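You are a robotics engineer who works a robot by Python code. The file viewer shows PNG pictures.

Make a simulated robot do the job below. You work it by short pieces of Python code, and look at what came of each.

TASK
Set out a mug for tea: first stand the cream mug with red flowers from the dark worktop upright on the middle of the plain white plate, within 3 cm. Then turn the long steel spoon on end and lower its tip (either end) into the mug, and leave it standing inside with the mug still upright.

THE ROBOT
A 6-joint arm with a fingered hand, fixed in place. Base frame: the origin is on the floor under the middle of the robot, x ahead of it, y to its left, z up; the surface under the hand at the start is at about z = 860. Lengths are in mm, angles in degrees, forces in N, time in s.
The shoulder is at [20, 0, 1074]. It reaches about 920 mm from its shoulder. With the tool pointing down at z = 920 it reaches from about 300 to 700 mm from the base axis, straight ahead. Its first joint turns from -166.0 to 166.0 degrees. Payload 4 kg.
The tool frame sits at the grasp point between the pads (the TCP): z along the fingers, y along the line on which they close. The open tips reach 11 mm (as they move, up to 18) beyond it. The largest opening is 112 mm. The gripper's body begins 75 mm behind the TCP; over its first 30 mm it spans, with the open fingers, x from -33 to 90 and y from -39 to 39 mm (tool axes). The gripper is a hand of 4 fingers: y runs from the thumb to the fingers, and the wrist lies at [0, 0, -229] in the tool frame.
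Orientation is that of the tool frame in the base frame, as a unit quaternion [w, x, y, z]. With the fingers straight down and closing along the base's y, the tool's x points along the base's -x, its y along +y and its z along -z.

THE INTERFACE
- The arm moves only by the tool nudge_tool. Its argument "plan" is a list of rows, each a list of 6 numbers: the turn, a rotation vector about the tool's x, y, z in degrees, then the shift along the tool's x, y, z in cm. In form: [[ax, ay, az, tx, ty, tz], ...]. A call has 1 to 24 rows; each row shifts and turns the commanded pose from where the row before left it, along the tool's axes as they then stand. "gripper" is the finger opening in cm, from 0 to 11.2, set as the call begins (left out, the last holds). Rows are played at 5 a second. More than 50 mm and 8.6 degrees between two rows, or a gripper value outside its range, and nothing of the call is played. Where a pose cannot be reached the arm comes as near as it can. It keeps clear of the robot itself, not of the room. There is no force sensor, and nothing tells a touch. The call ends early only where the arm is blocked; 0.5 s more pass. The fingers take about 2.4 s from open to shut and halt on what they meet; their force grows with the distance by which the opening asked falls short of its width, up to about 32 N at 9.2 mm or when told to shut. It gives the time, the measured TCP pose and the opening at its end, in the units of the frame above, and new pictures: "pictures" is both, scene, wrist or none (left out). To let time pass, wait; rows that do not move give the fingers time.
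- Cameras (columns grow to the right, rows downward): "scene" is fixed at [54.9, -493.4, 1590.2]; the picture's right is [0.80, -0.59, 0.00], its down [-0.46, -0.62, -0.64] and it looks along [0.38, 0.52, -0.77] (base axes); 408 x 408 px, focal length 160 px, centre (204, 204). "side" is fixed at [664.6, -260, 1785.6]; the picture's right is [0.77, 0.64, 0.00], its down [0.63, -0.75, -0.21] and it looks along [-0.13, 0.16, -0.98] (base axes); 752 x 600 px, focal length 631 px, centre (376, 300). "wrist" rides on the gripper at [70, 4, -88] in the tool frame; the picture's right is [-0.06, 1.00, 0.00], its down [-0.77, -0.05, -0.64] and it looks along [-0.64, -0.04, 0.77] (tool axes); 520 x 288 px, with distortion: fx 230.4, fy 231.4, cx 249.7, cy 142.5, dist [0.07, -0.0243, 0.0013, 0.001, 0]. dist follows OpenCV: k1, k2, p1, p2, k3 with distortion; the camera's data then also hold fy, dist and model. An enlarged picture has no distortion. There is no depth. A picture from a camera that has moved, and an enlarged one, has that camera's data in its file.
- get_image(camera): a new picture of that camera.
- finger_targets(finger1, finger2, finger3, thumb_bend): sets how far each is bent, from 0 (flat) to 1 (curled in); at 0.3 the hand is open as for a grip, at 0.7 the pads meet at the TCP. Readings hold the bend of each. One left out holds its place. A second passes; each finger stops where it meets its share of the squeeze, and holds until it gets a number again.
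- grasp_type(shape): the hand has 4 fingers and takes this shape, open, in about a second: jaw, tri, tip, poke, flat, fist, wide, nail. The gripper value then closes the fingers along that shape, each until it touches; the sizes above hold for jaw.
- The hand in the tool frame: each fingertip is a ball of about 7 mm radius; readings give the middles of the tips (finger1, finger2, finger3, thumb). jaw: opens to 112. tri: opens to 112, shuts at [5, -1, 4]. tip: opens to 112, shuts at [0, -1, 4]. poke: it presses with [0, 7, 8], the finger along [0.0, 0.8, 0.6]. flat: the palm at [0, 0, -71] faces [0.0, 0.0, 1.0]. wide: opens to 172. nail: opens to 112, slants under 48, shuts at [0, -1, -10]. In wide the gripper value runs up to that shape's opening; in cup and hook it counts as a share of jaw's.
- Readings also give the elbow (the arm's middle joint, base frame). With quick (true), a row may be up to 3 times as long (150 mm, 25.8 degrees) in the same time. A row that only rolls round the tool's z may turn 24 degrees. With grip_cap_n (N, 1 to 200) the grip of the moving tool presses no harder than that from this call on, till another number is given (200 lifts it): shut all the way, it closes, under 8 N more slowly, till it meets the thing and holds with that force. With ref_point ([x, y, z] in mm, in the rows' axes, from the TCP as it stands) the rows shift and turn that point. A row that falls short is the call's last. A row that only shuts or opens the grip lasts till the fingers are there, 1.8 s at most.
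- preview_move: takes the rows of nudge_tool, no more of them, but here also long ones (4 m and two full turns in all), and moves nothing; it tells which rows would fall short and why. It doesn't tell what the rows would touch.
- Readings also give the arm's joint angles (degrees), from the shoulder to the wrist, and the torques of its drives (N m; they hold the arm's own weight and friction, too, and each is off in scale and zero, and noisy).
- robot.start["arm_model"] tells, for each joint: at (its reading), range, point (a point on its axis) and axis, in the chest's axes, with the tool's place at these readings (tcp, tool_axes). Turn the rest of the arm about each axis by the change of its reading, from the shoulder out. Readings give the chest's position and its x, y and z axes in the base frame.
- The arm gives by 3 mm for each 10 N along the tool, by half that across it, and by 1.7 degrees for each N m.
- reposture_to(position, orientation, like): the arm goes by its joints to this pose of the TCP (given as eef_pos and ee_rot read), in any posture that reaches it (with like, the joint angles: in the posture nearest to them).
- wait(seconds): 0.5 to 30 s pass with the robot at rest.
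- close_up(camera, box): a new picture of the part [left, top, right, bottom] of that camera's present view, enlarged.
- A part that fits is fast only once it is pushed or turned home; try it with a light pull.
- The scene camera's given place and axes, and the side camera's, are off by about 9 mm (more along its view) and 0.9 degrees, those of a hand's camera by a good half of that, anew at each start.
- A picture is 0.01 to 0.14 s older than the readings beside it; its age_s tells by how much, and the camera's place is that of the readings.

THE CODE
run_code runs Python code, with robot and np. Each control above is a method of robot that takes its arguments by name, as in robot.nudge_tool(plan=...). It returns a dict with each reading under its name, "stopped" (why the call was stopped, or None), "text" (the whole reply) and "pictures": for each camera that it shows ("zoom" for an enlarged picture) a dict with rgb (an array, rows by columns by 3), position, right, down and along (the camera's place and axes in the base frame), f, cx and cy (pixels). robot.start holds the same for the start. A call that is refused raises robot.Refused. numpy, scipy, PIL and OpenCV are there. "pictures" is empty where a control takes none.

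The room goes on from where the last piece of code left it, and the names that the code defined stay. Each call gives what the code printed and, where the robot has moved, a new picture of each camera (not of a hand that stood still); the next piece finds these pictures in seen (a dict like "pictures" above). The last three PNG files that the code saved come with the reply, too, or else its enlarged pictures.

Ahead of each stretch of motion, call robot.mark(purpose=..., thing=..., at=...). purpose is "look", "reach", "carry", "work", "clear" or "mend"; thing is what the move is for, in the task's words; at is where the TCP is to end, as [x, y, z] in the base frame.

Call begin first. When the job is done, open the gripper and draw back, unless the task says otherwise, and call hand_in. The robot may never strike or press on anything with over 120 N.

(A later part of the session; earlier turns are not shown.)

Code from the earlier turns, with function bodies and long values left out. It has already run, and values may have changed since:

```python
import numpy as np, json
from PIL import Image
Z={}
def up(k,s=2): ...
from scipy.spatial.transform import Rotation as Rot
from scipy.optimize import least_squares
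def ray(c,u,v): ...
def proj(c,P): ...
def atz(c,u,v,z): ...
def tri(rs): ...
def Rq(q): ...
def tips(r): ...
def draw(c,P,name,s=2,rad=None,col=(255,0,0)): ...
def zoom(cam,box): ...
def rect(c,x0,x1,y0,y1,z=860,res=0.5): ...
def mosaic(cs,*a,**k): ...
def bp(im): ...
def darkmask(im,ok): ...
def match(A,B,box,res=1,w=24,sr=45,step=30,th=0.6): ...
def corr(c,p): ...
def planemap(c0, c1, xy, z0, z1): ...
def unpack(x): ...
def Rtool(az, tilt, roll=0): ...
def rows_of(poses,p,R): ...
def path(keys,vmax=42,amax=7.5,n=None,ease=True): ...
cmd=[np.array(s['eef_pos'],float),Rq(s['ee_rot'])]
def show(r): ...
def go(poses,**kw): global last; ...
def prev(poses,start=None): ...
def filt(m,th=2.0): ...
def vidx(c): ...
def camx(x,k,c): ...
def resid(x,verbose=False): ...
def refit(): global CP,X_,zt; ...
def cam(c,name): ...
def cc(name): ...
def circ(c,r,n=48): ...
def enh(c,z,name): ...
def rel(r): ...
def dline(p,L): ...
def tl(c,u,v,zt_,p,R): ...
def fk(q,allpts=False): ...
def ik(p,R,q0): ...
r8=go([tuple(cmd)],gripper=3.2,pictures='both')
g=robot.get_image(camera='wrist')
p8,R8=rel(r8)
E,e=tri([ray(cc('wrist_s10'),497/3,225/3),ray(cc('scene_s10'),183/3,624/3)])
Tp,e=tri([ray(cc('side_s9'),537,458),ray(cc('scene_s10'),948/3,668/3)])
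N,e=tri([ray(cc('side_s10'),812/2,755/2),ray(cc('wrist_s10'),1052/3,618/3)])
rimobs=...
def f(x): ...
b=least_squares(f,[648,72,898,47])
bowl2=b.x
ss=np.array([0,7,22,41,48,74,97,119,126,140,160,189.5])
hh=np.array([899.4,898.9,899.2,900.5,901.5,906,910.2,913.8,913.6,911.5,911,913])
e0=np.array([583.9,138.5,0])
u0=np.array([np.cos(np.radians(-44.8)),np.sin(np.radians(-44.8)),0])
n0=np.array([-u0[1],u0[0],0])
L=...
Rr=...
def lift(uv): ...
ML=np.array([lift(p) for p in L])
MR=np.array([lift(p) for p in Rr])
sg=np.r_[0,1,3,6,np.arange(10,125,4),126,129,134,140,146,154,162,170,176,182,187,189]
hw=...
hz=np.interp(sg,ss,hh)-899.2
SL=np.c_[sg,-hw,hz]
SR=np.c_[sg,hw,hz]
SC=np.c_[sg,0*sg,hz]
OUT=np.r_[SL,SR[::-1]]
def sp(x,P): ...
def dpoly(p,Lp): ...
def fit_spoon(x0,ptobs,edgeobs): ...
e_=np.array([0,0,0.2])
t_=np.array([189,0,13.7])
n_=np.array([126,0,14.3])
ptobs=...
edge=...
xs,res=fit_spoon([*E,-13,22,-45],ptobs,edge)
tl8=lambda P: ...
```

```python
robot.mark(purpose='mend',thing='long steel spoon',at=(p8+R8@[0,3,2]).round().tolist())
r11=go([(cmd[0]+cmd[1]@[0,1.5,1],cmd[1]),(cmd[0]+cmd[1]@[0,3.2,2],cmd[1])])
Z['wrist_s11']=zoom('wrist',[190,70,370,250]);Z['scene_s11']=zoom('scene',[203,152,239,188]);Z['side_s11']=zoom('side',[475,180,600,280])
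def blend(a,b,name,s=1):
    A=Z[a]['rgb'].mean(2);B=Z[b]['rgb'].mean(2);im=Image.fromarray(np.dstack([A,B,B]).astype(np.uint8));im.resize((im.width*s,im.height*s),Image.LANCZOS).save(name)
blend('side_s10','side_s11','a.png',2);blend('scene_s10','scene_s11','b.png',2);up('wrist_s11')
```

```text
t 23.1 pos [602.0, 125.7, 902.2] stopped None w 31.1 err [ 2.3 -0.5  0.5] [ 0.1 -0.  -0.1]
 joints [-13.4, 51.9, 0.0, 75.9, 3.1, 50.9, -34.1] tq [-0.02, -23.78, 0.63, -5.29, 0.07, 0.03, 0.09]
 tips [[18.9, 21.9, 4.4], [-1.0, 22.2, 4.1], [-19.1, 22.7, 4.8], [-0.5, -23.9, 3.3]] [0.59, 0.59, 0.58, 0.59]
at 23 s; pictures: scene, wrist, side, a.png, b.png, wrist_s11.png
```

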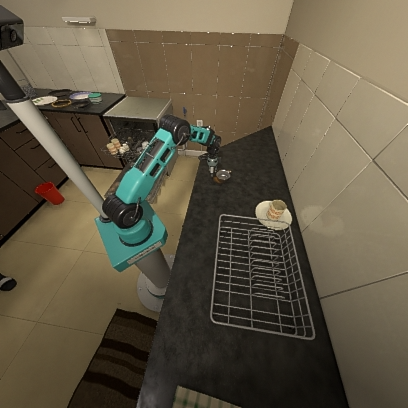

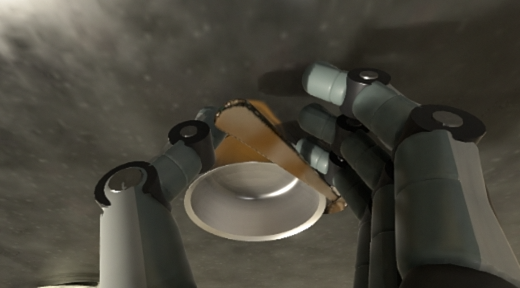

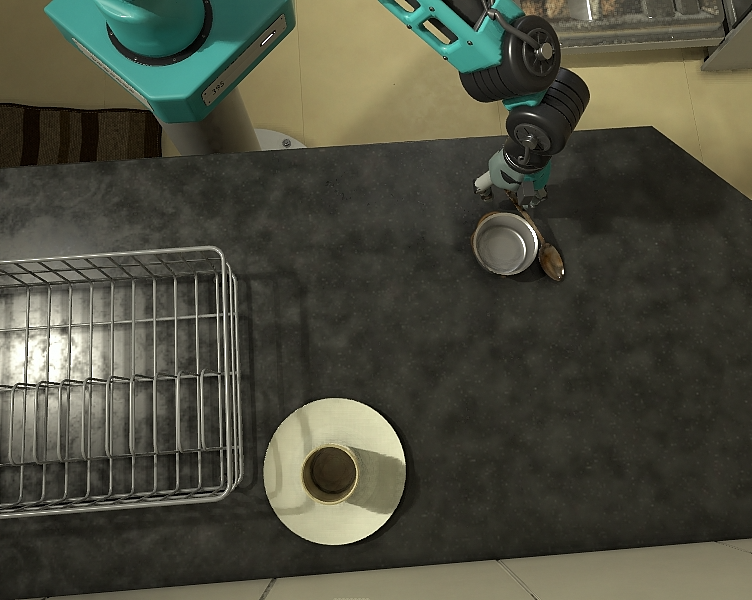

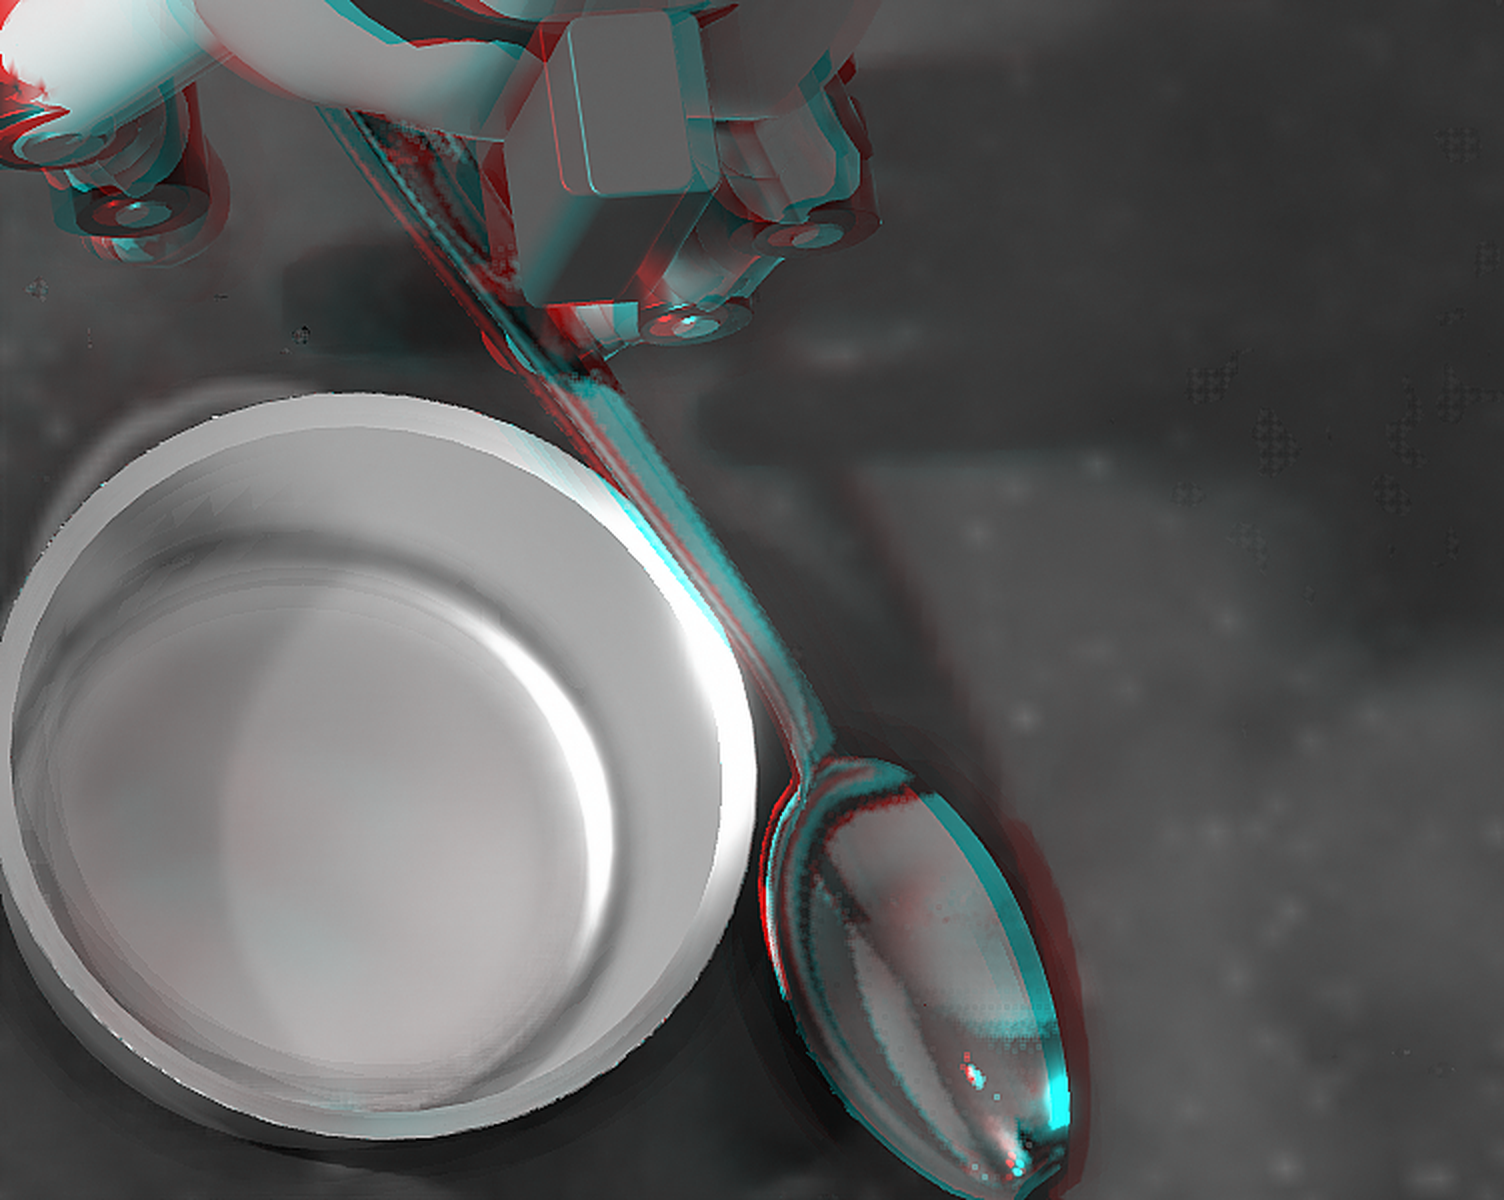

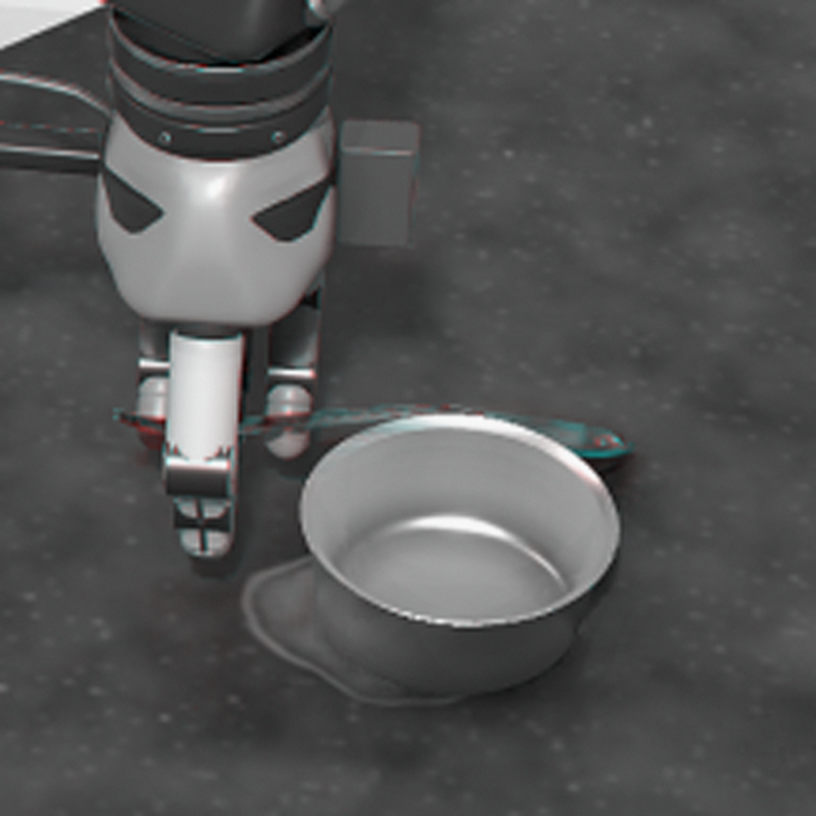

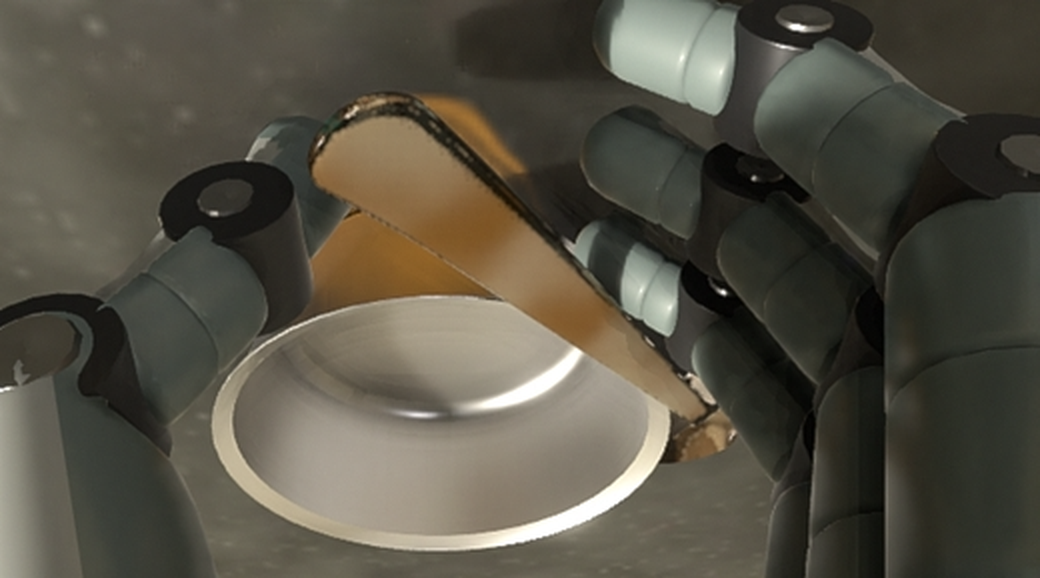

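```python
f3=np.array([-19.1,22.7,4.8])
F0=cmd[0]+cmd[1]@f3;piv=np.array([730,95.]);rad0=np.linalg.norm(F0[:2]-piv);psi0=np.degrees(np.arctan2(*(F0[:2]-piv)[::-1]));print(F0,rad0,psi0)
N=11;w=np.ones(N);w[[0,-1]]=.35;w[[1,-2]]=.75;uu=np.cumsum(w)/w.sum()
sw=[]
for t in uu:
    psi=psi0+(120-psi0)*t;lz=np.clip((t-.15)/.85,0,1)
    R=Rtool(-44.8-36*t,2.5)
    F=np.array([*(piv+(rad0+7*lz)*np.array([np.cos(np.radians(psi)),np.sin(np.radians(psi))])),F0[2]+(873.5-F0[2])*lz])
    sw.append((F-R@f3,R))
print(sw[-1][0],[round(float(np.linalg.norm((p+R@f3)[:2]-bowl2[:2])),0) for p,R in sw],[round(float(np.linalg.norm((p+R@[0,-34,-13])[:2]-bowl2[:2])),0) for p,R in sw])
t=robot.preview_move(plan=rows_of(sw,*cmd))['text'];print(t)
assert 'every row is in reach' in t
robot.mark(purpose='mend',thing='long steel spoon',at=sw[-1][0].round().tolist())
r12=go(sw)
Z['wrist_s12']=zoom('wrist',[140,50,400,280]);Z['scene_s12']=zoom('scene',[195,140,250,195]);Z['side_s12']=zoom('side',[465,140,665,300])
up('wrist_s12');up('scene_s12');up('side_s12',1)
```

```text
[629.3 128.7 897.7] 106.15370755222814 161.48121631988428
[647.9 208.4 877.5] [65.0, 70.0, 78.0, 85.0, 92.0, 99.0, 106.0, 113.0, 120.0, 125.0, 127.0] [82.0, 86.0, 91.0, 97.0, 104.0, 111.0, 117.0, 124.0, 131.0, 137.0, 139.0]
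every row is in reach
fingertips at the last pose, as now bent (base frame): [[668.0, 231.0, 873.0], [671.0, 212.0, 873.0], [675.0, 193.0, 873.0], [626.0, 205.0, 874.0]]
t 25.8 pos [650.1, 209.4, 876.8] stopped None w 31.1 err [ 2.2  1.  -0.7] [-0.4  0.1 -0. ]
 joints [-20.1, 67.5, 0.0, 45.4, 7.1, 67.5, 4.4] tq [0.17, -27.42, 0.34, -5.02, -0.05, -0.07, -0.03]
 tips [[18.9, 21.9, 4.4], [-1.0, 22.2, 4.1], [-19.1, 22.7, 4.8], [-0.5, -23.9, 3.3]] [0.59, 0.59, 0.58, 0.59]
at 26 s; pictures: scene, wrist, side, wrist_s12.png, scene_s12.png, side_s12.png
```

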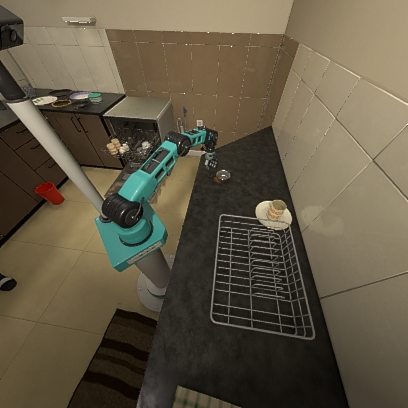

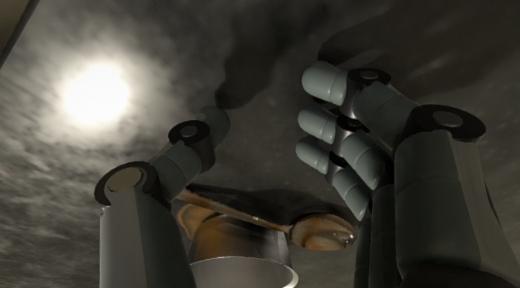

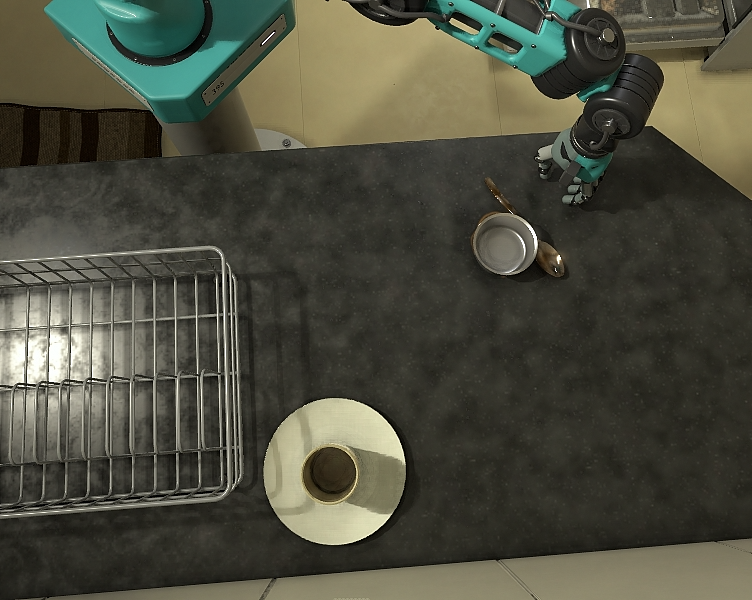

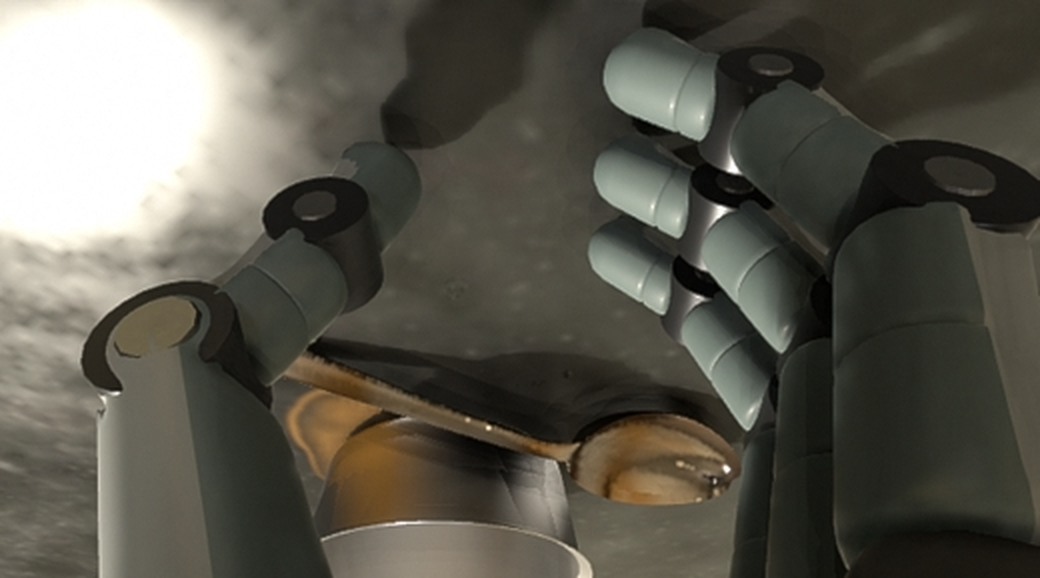

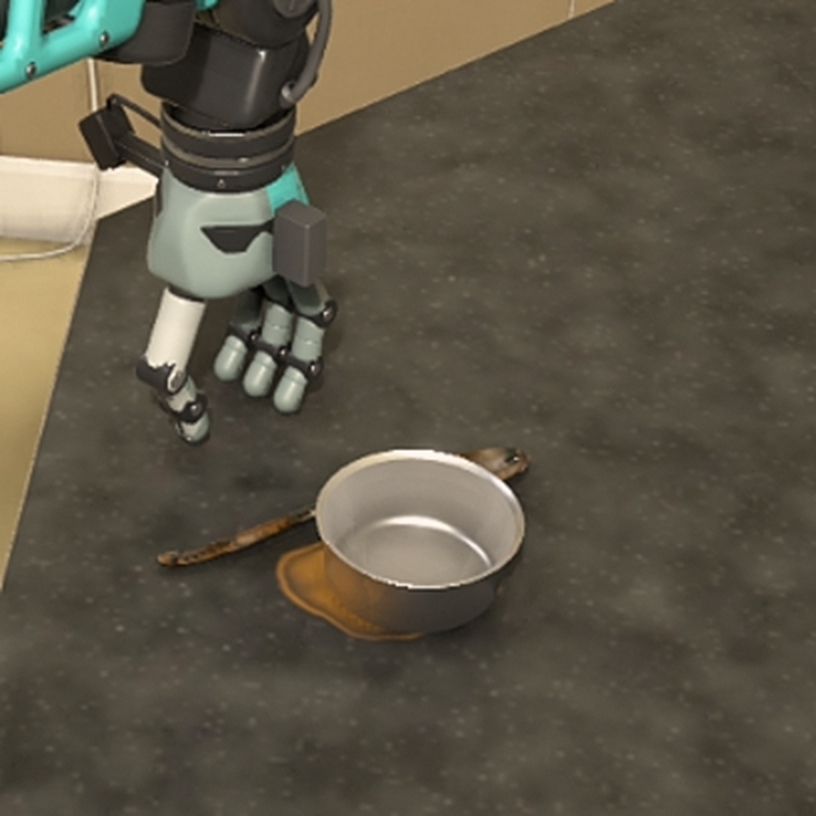

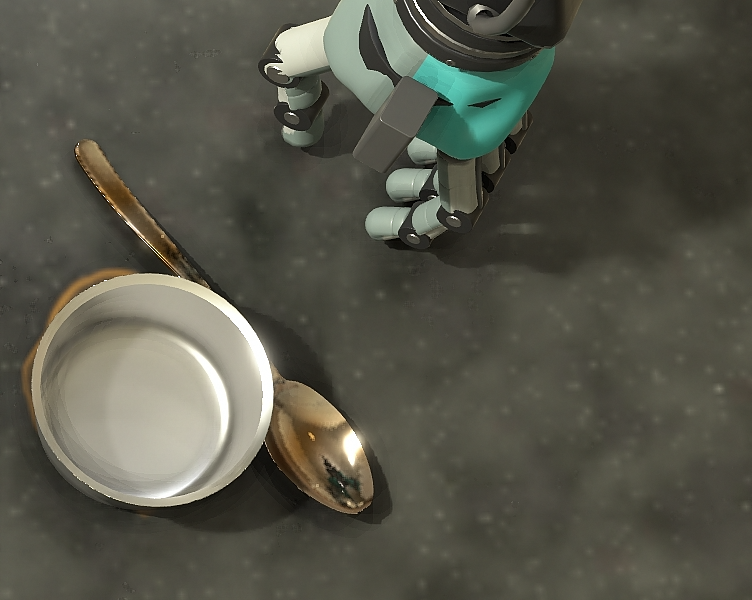

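```python
Z['side_s12b']=zoom('side',[462,165,612,285]);Z['scene_s12b']=zoom('scene',[200,158,236,194])
up('side_s12b',2);up('scene_s12b',3)
E,e=tri([ray(cc('side_s12'),84,140),ray(cc('scene_s12'),158/2,559/2)]);print('end',E,e)
Tp,e=tri([ray(cc('side_s12'),362,508),ray(cc('scene_s12'),528/2,458/2),ray(cc('wrist_s12'),738/2,473/2)]);print('tip',Tp,e,np.linalg.norm(Tp-E))
ptobs=[(cc('side_s12'),(84,140),e_),(cc('scene_s12'),(79,279.5),e_),(cc('side_s12'),(362,508),t_),(cc('wrist_s12'),(369,236.5),t_),(cc('wrist_s12'),(572/2,455/2),n_)]
edge=[(cc('side_s12'),np.array([(76,158),(101,152),(120,218),(138,203),(165,266),(180,250),(310,388),(350,422),(371,465),(270,455),(305,493)])),
(cc('wrist_s12'),np.array([(620,420),(680,415),(620,498),(680,504)])/2)]
xs,res=fit_spoon([*E,-15,0,0],ptobs,edge);print(xs,np.abs(res).max())
rimobs=[('side_s12',[(32,385),(150,273),(273,400),(150,507),(70,305),(240,312),(240,472),(62,465)],1),('scene_s12',[(316,510),(525,530),(430,588),(415,450)],2)]
b=least_squares(f,[648,72,898,47]);bowl3=b.x;print('bowl',bowl3,np.round(b.fun,1))
for i in range(4,24,2): P=sp(xs,SC[i]);print(sg[i],P,round(np.linalg.norm(P[:2]-bowl3[:2]),1))
```

```text
end [560.1 145.9 864.7] [0.0, 0.0]
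tip [741.7  93.6 870.9] [1.6, 1.4, 0.7] 189.09319029183212
[559.  143.9 866.5 -16.5   2.3 -15.2] 1.375793269037942
bowl [648.   68.  898.9  46.8] [-0.2  0.4 -0.2  0.1 -0.9  0.5 -0.8  0.3  0.   0.3  0.3  0.2]
10 [568.6 141.  865.8] 107.9
18 [576.2 138.8 865.7] 100.8
26 [583.9 136.6 865.7] 93.9
34 [591.7 134.5 865.9] 87.1
42 [599.4 132.4 866.2] 80.6
50 [607.2 130.4 867. ] 74.5
58 [615.  128.4 868. ] 68.8
66 [622.8 126.5 869. ] 63.7
74 [630.7 124.6 870. ] 59.1
82 [638.5 122.6 871.1] 55.4
at 26 s; pictures: side_s12b.png, scene_s12b.png
```

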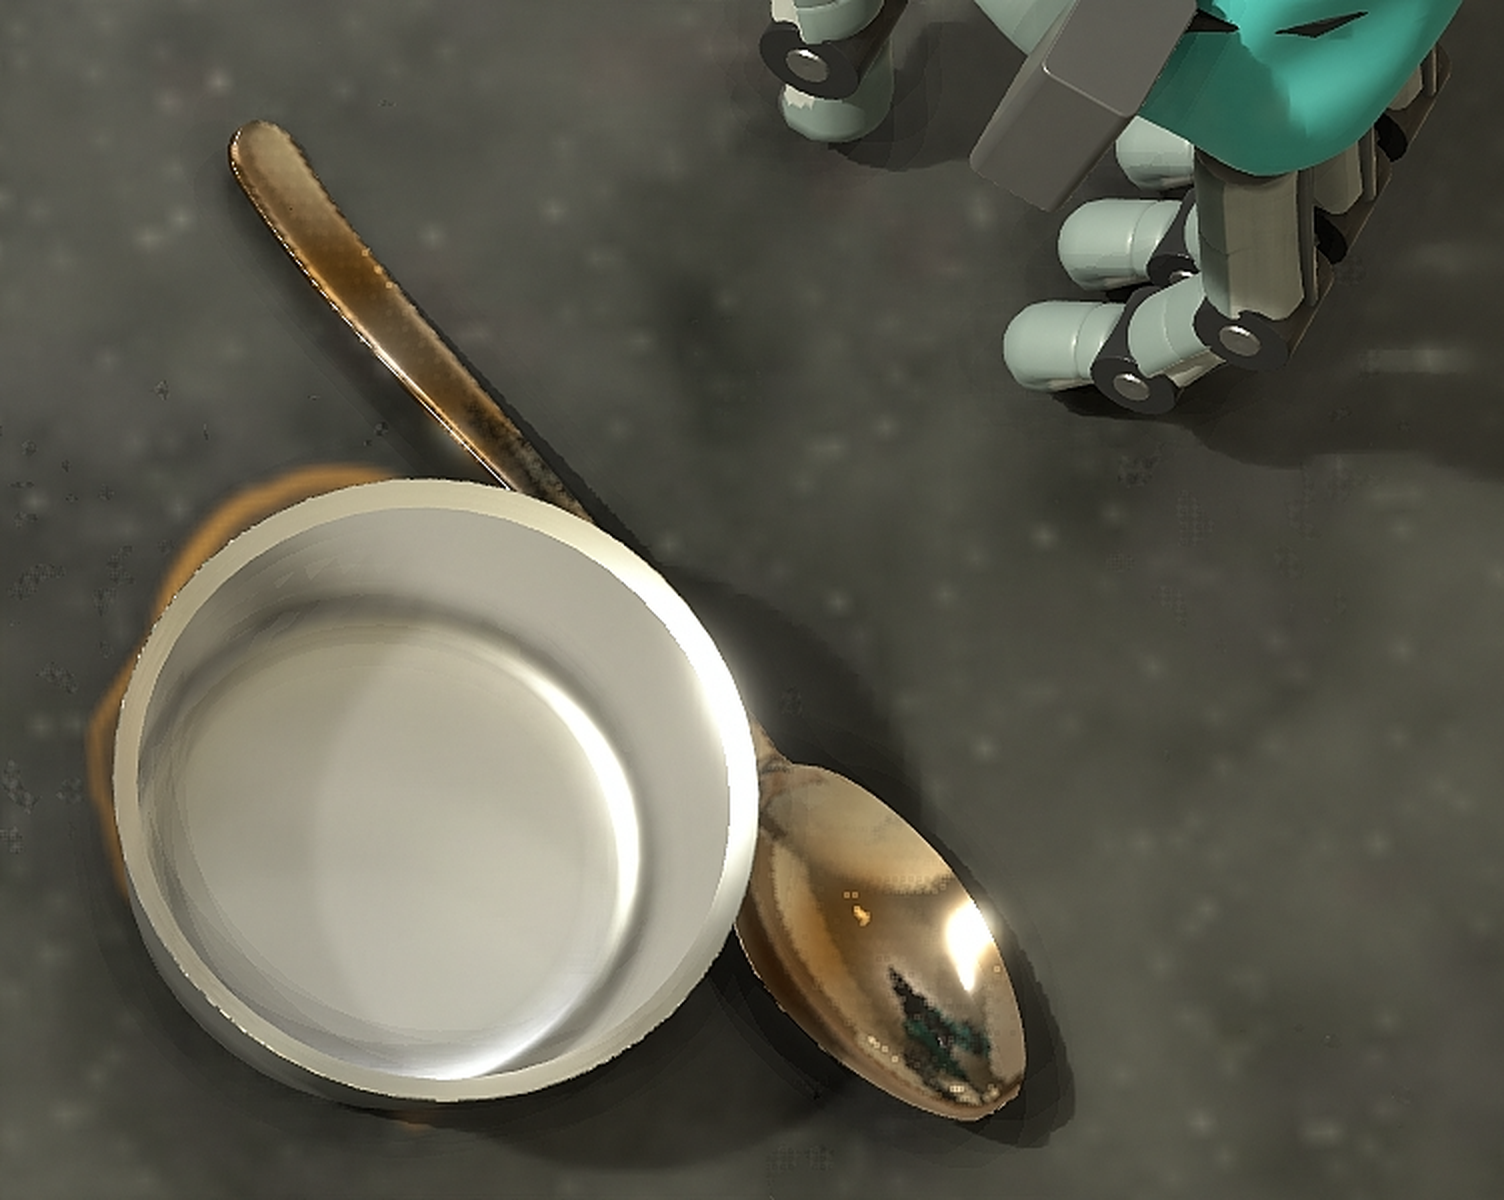

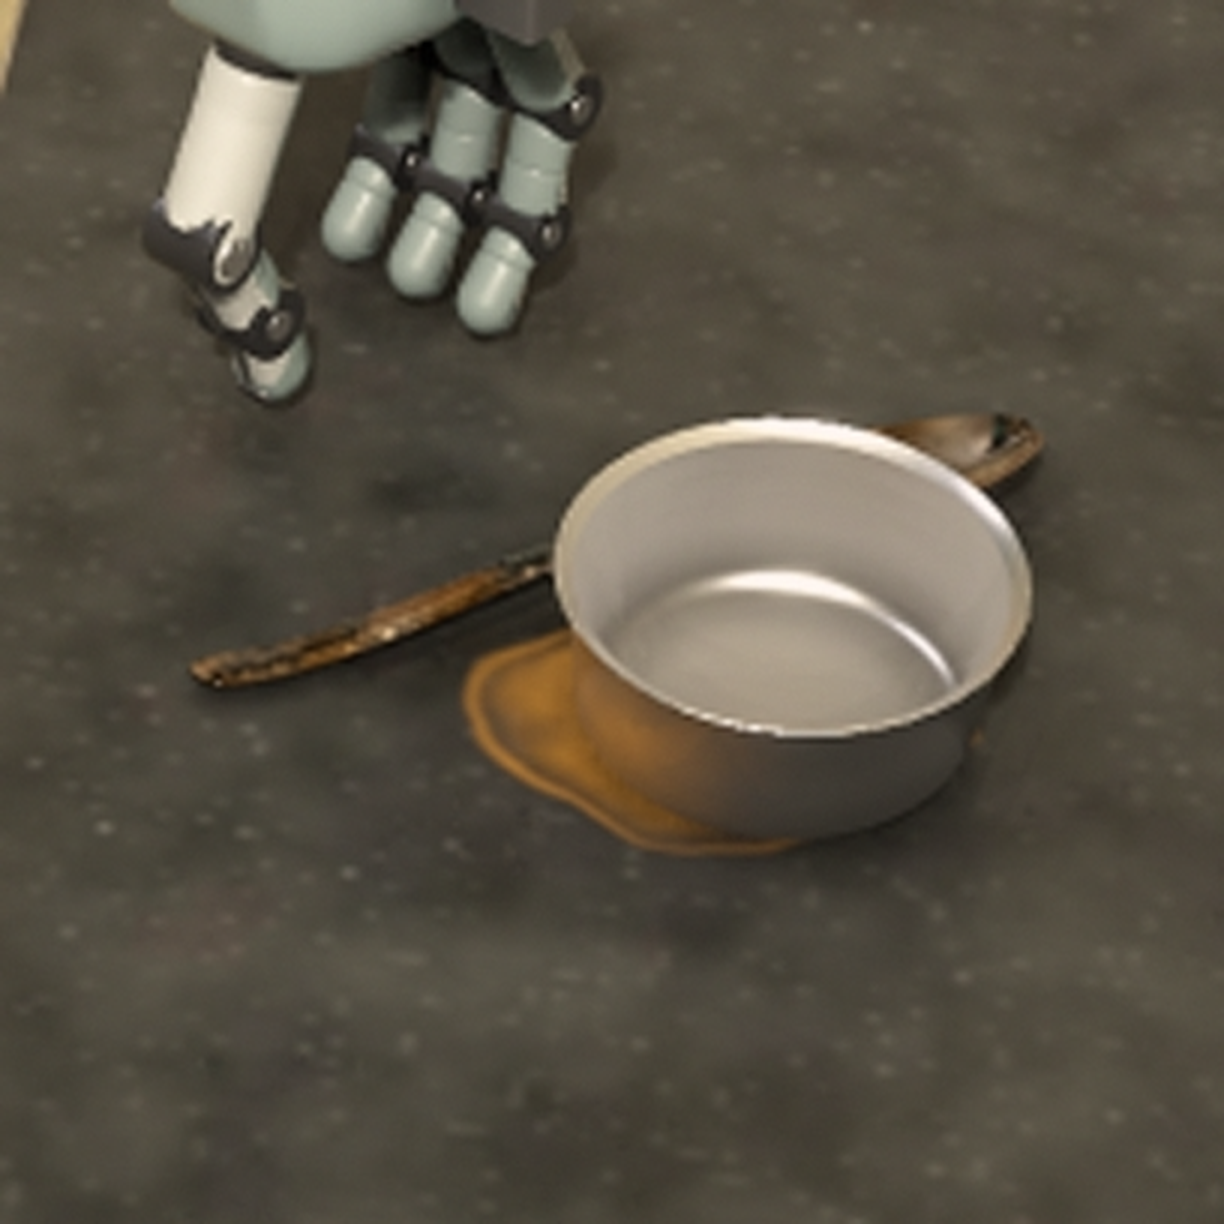

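```python
Rn=Rtool(-16,0)
gn=np.array([600.3,133.6,868.])
offs=np.array([2.2,0.3,-1.0])
pren=np.array([*gn[:2],905.])-offs
pp=path([tuple(cmd),(np.array([632,186,910.]),Rtool(-62,2)),(pren,Rn)],vmax=25,amax=8.2)
print(len(pp))
robot.mark(purpose='reach',thing='long steel spoon',at=gn.round().tolist())
go(pp)
rr=robot.grasp_type(shape='nail');show(rr)
r13=go([tuple(cmd)],gripper=2.2,pictures='both')
Z['wrist_s13']=zoom('wrist',[150,20,390,200]);Z['scene_s13']=zoom('scene',[195,145,235,185]);Z['side_s13']=zoom('side',[440,140,590,260])
T13=tips(r13);print(T13)
draw(cc('wrist_s13'),T13,'a',rad=7);draw(cc('scene_s13'),T13,'b',s=3,rad=7);draw(cc('side_s13'),T13,'c',s=1,rad=7)
```

```text
10
t 28.2 pos [599.6, 133.1, 906.3] stopped None w 31.1 err [ 1.5 -0.2  0.3] [ 0.1 -0.   0. ]
 joints [-12.8, 52.2, 0.0, 74.1, -0.3, 53.5, -61.1] tq [-0.61, -24.53, 0.57, -5.24, -0.05, -0.02, 0.04]
 tips [[18.9, 21.9, 4.4], [-1.0, 22.2, 4.1], [-19.1, 22.7, 4.8], [-0.5, -23.9, 3.3]] [0.59, 0.59, 0.58, 0.59]
t 29.1 pos [599.6, 133.3, 906.4] stopped None w 111.3 err [1.5 0.  0.4] [ 0.1 -0.   0. ]
 joints [-12.8, 52.2, 0.0, 74.1, -0.2, 53.6, -61.1] tq [-0.42, -24.1, 0.49, -5.32, -0.08, 0.04, 0.03]
 tips [[19.7, 82.7, -7.0], [-0.2, 62.3, 4.8], [-19.6, 78.9, -4.7], [0.2, -60.7, 4.0]] [0.06, 0.3, 0.12, 0.32]
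t 32.0 pos [599.6, 133.3, 906.4] stopped None w 20.9 err [1.5 0.  0.4] [ 0.1 -0.   0. ]
 joints [-12.8, 52.2, 0.0, 74.1, -0.2, 53.6, -61.1] tq [-0.15, -23.86, 0.6, -5.19, -0.1, 0.01, 0.03]
 tips [[18.8, 84.0, -9.2], [-0.2, 16.3, -10.2], [-18.9, 85.6, -9.4], [-0.2, -18.7, -10.8]] [0.04, 0.68, 0.03, 0.5]
[[604.7 219.2 915.8]
 [604.3 148.9 916.6]
 [641.3 210.4 916. ]
 [594.6 115.2 917.2]]
at 32 s; pictures: scene, wrist, side, a.png, b.png, c.png
```

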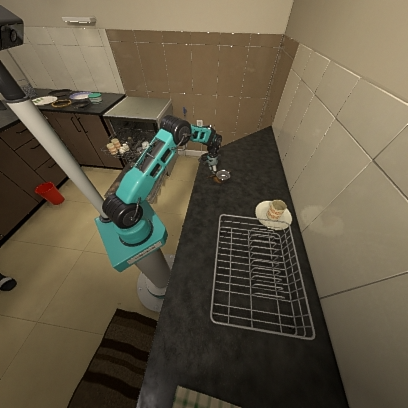

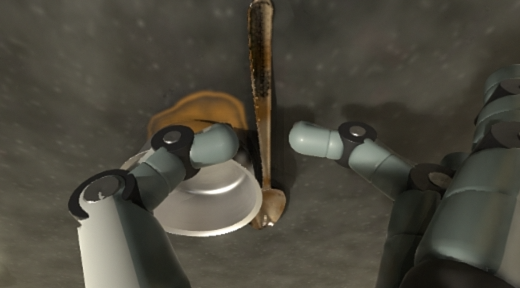

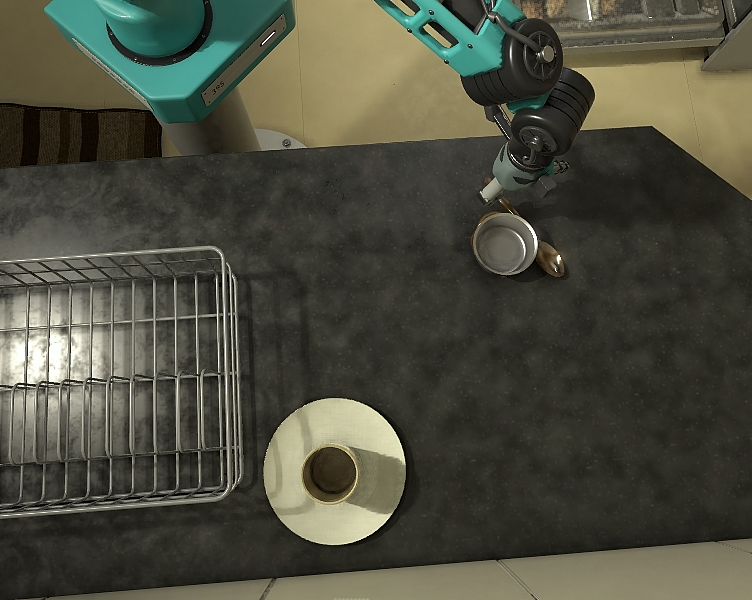

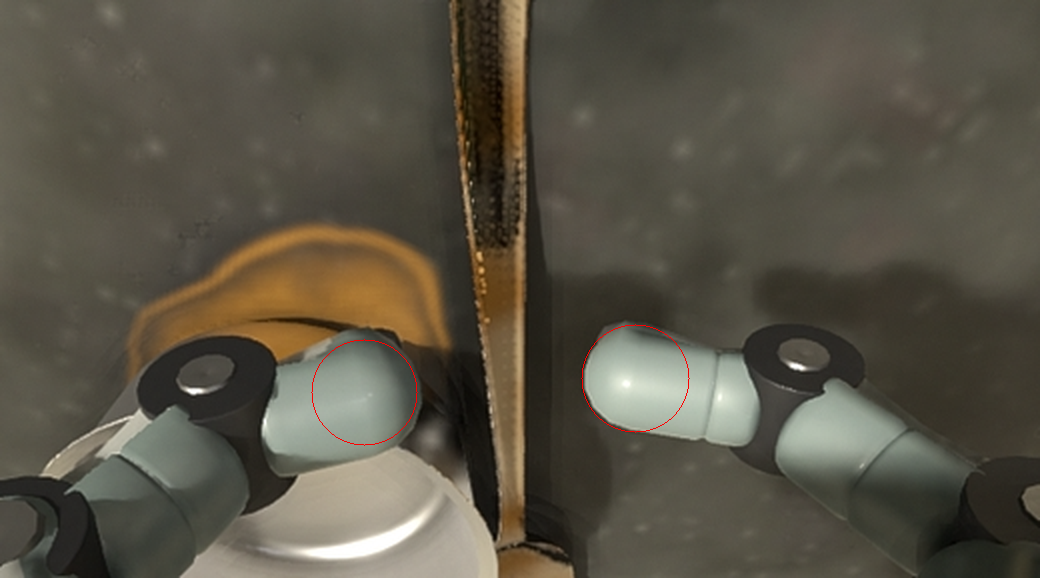

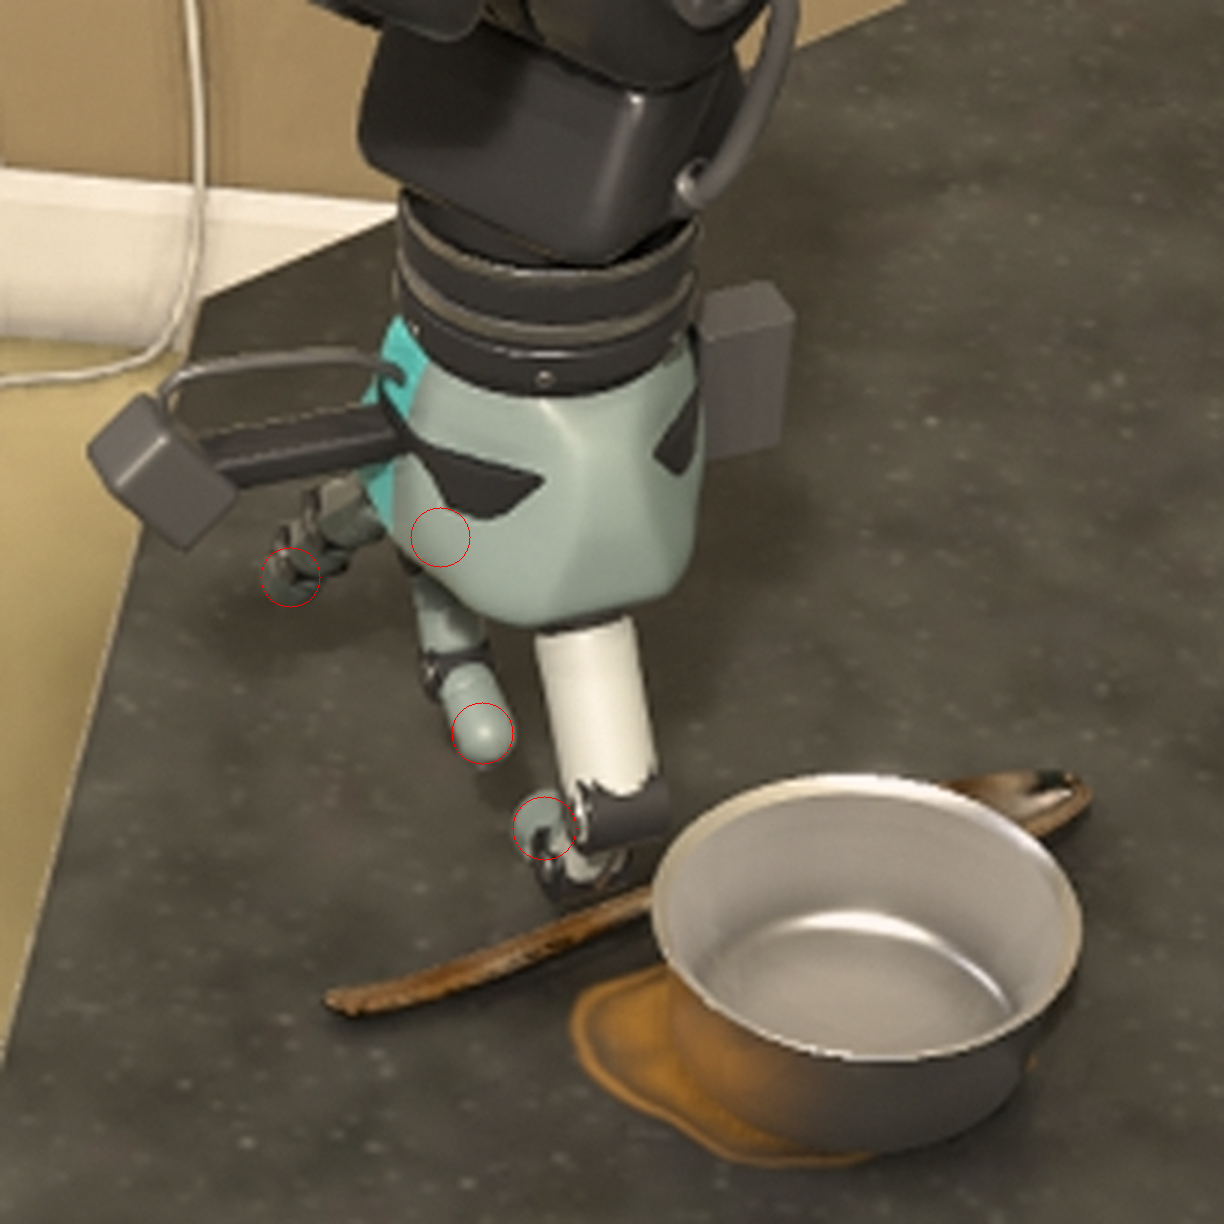

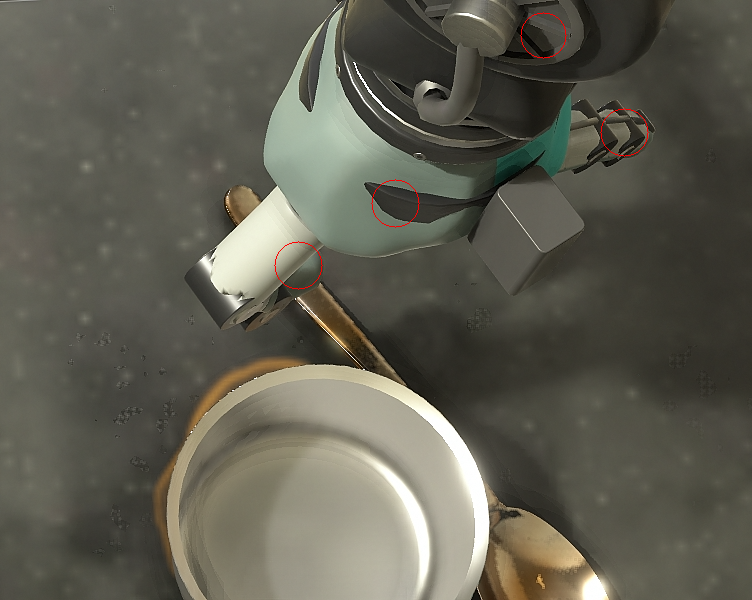

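```python
p13,R13=rel(r13)
def tlx(c,u,v,x_,p,R):
    o,d=ray(c,u,v);ol=(o-p)@R;dl=d@R;return ol+dl*(x_-ol[0])/dl[0]
print('DIP f',tlx(cc('wrist_s13'),803/2,353/2,8.5,p13,R13),'DIP th',tlx(cc('wrist_s13'),206/2,374/2,9.5,p13,R13))
for l,r_ in [((450,10),(528,10)),((458,100),(526,100)),((468,200),(525,200)),((480,300),(524,300)),((490,400),(524,400))]:
    a=tl(cc('wrist_s13'),l[0]/2,l[1]/2,p13[2]-864.5,p13,R13);b_=tl(cc('wrist_s13'),r_[0]/2,r_[1]/2,p13[2]-864.5,p13,R13);print(a,b_,(a+b_)/2)
print('bowl in tool',(bowl3[:3]-p13)@R13)
```

```text
DIP f [  8.5  33.1 -17.5] DIP th [  9.5 -35.  -17.9]
[32.1 -5.9 41.9] [31.5  6.2 41.9] [31.8  0.1 41.9]
[18.3 -5.4 41.9] [17.7  5.9 41.9] [18.   0.3 41.9]
[ 0.2 -4.5 41.9] [-0.3  5.9 41.9] [-0.   0.7 41.9]
[-21.5  -3.   41.9] [-22.    5.8  41.9] [-21.8   1.4  41.9]
[-48.2  -1.7  41.9] [-48.6   5.9  41.9] [-48.4   2.1  41.9]
bowl in tool [-64.5 -49.4   7.4]
at 32 s; pictures: none, as the robot has not moved
```

```python
Rn2=Rtool(-15,0)
base=cmd[0]+cmd[1]@[0,1.7,0]
robot.mark(purpose='reach',thing='long steel spoon',at=[600,135,858])
r14=go([(cmd[0]+cmd[1]@[0,.6,6],Rtool(-15.7,0)),(base+[0,0,-19],Rn2),(base+[0,0,-32],Rn2),(base+[0,0,-41],Rn2),(base+[0,0,-45.5],Rn2),(base+[0,0,-48],Rn2)],pictures='both')
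Z['wrist_s14']=zoom('wrist',[180,85,350,180]);Z['scene_s14']=zoom('scene',[200,155,234,189]);Z['side_s14']=zoom('side',[440,150,590,270])
T14=tips(r14);print(T14)
up('wrist_s14',3);up('scene_s14',2);up('side_s14',1)
```

```text
t 33.7 pos [600.3, 136.1, 859.1] stopped None w 21.5 err [1.7 1.2 1.1] [0.  0.  0.1]
 joints [-13.1, 56.5, 0.0, 74.7, 0.0, 48.8, -61.8] tq [-0.01, -24.22, 0.25, -4.7, -0.07, -0.04, 0.04]
 tips [[19.5, 86.1, -9.4], [-0.2, 17.2, -9.0], [-18.9, 85.6, -9.4], [-0.2, -18.7, -10.8]] [0.03, 0.68, 0.03, 0.5]
[[603.6 224.3 868.5]
 [604.9 152.7 868.1]
 [640.6 213.9 868.5]
 [595.7 118.  869.9]]
at 34 s; pictures: scene, wrist, side, wrist_s14.png, scene_s14.png, side_s14.png
```

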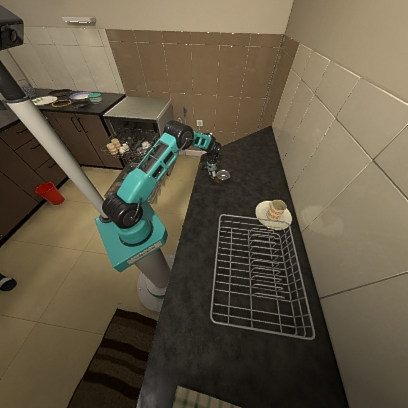

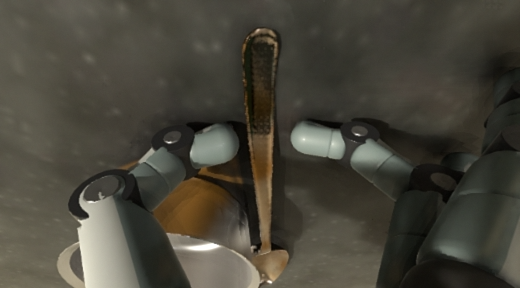

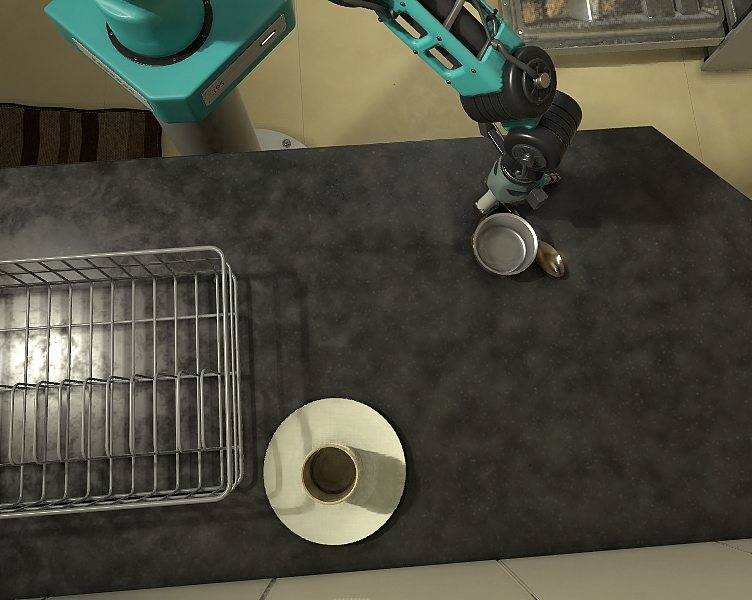

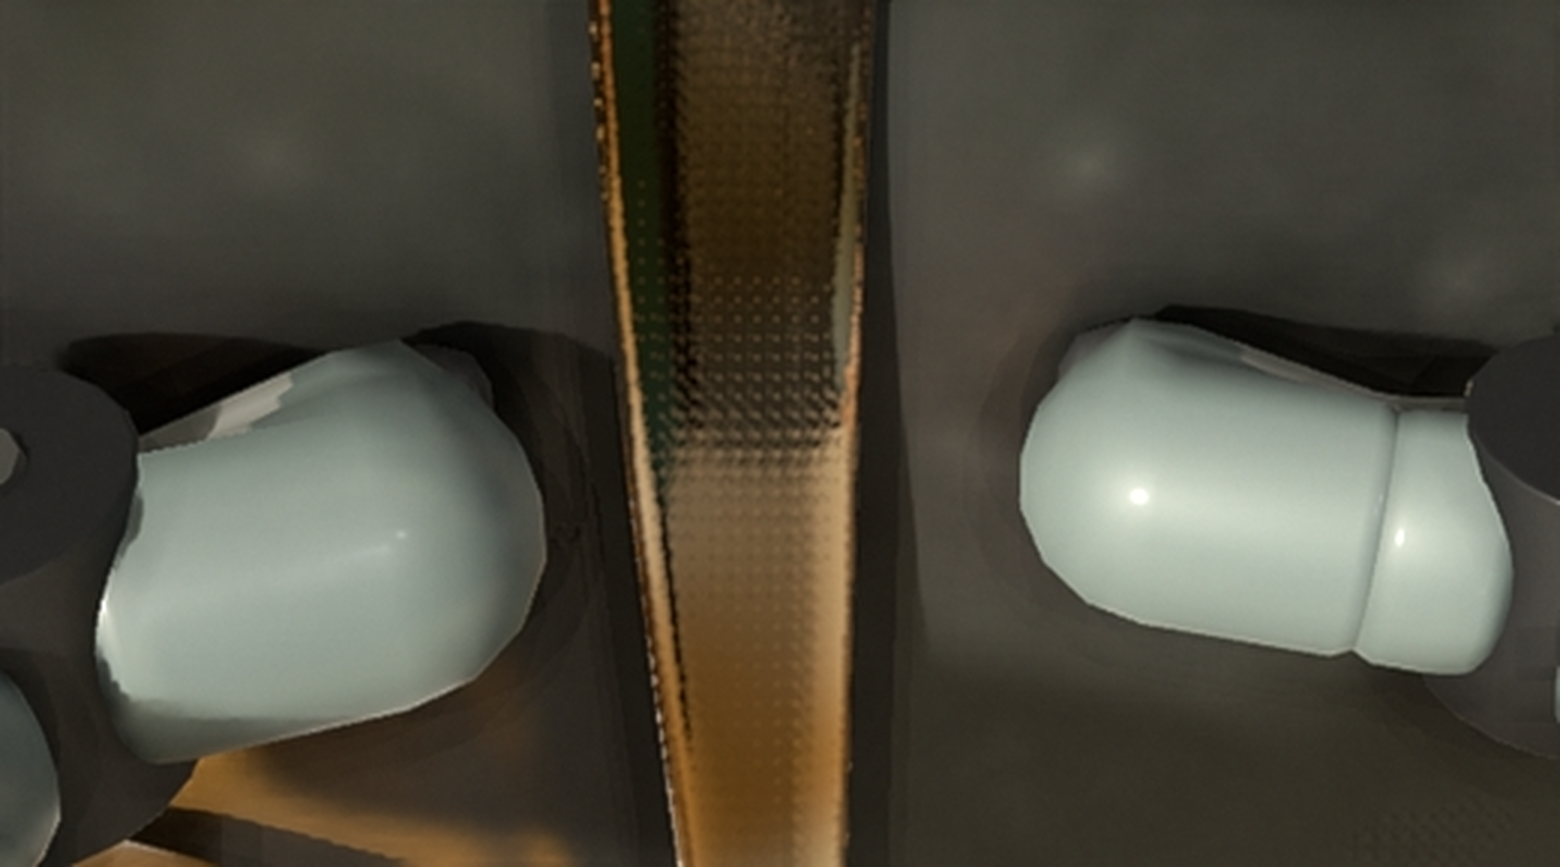

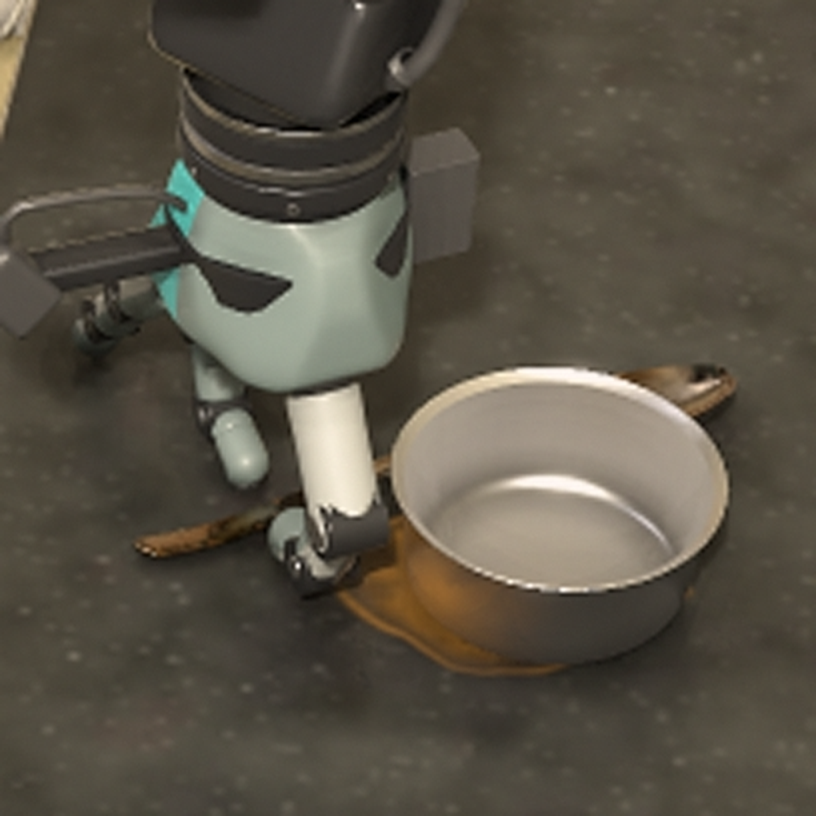

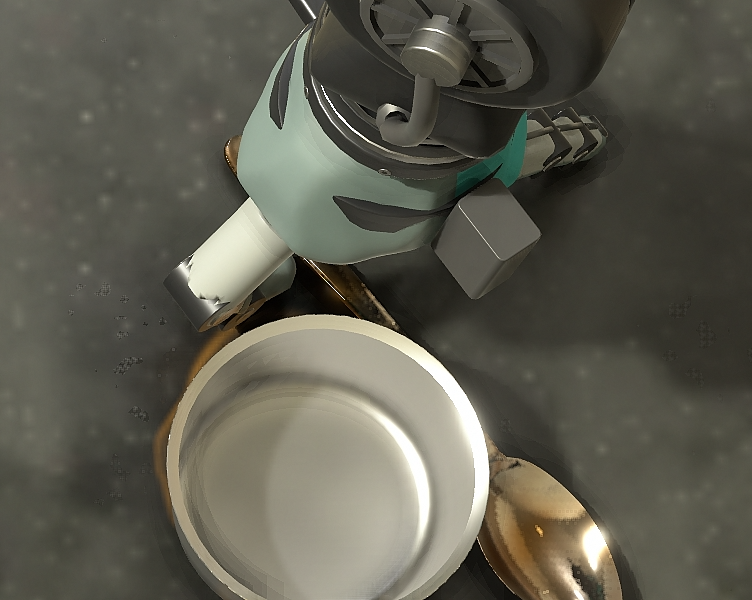

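```python
robot.mark(purpose='reach',thing='long steel spoon',at=[600,135,857])
r15=go([(cmd[0]+cmd[1]@[0,-1.2,2.0],cmd[1])])
print(tips(r15))
Z['wrist_s15']=zoom('wrist',[180,85,350,180]);blend('wrist_s14','wrist_s15','a.png',3)
```

```text
t 34.2 pos [599.9, 133.2, 857.6] stopped None w 21.5 err [ 1.6 -0.6  1.6] [0.  0.  0.1]
 joints [-13.0, 56.5, 0.0, 74.9, 0.0, 48.5, -62.0] tq [0.5, -24.02, 0.38, -4.64, -0.04, 0.05, 0.05]
 tips [[19.5, 86.1, -9.4], [0.0, 16.8, -9.3], [-18.9, 85.6, -9.4], [-0.2, -18.7, -10.8]] [0.03, 0.68, 0.03, 0.5]
[[603.2 221.4 867. ]
 [604.2 149.4 866.9]
 [640.2 211.  867. ]
 [595.3 115.1 868.4]]
at 34 s; pictures: scene, wrist, side, a.png
```

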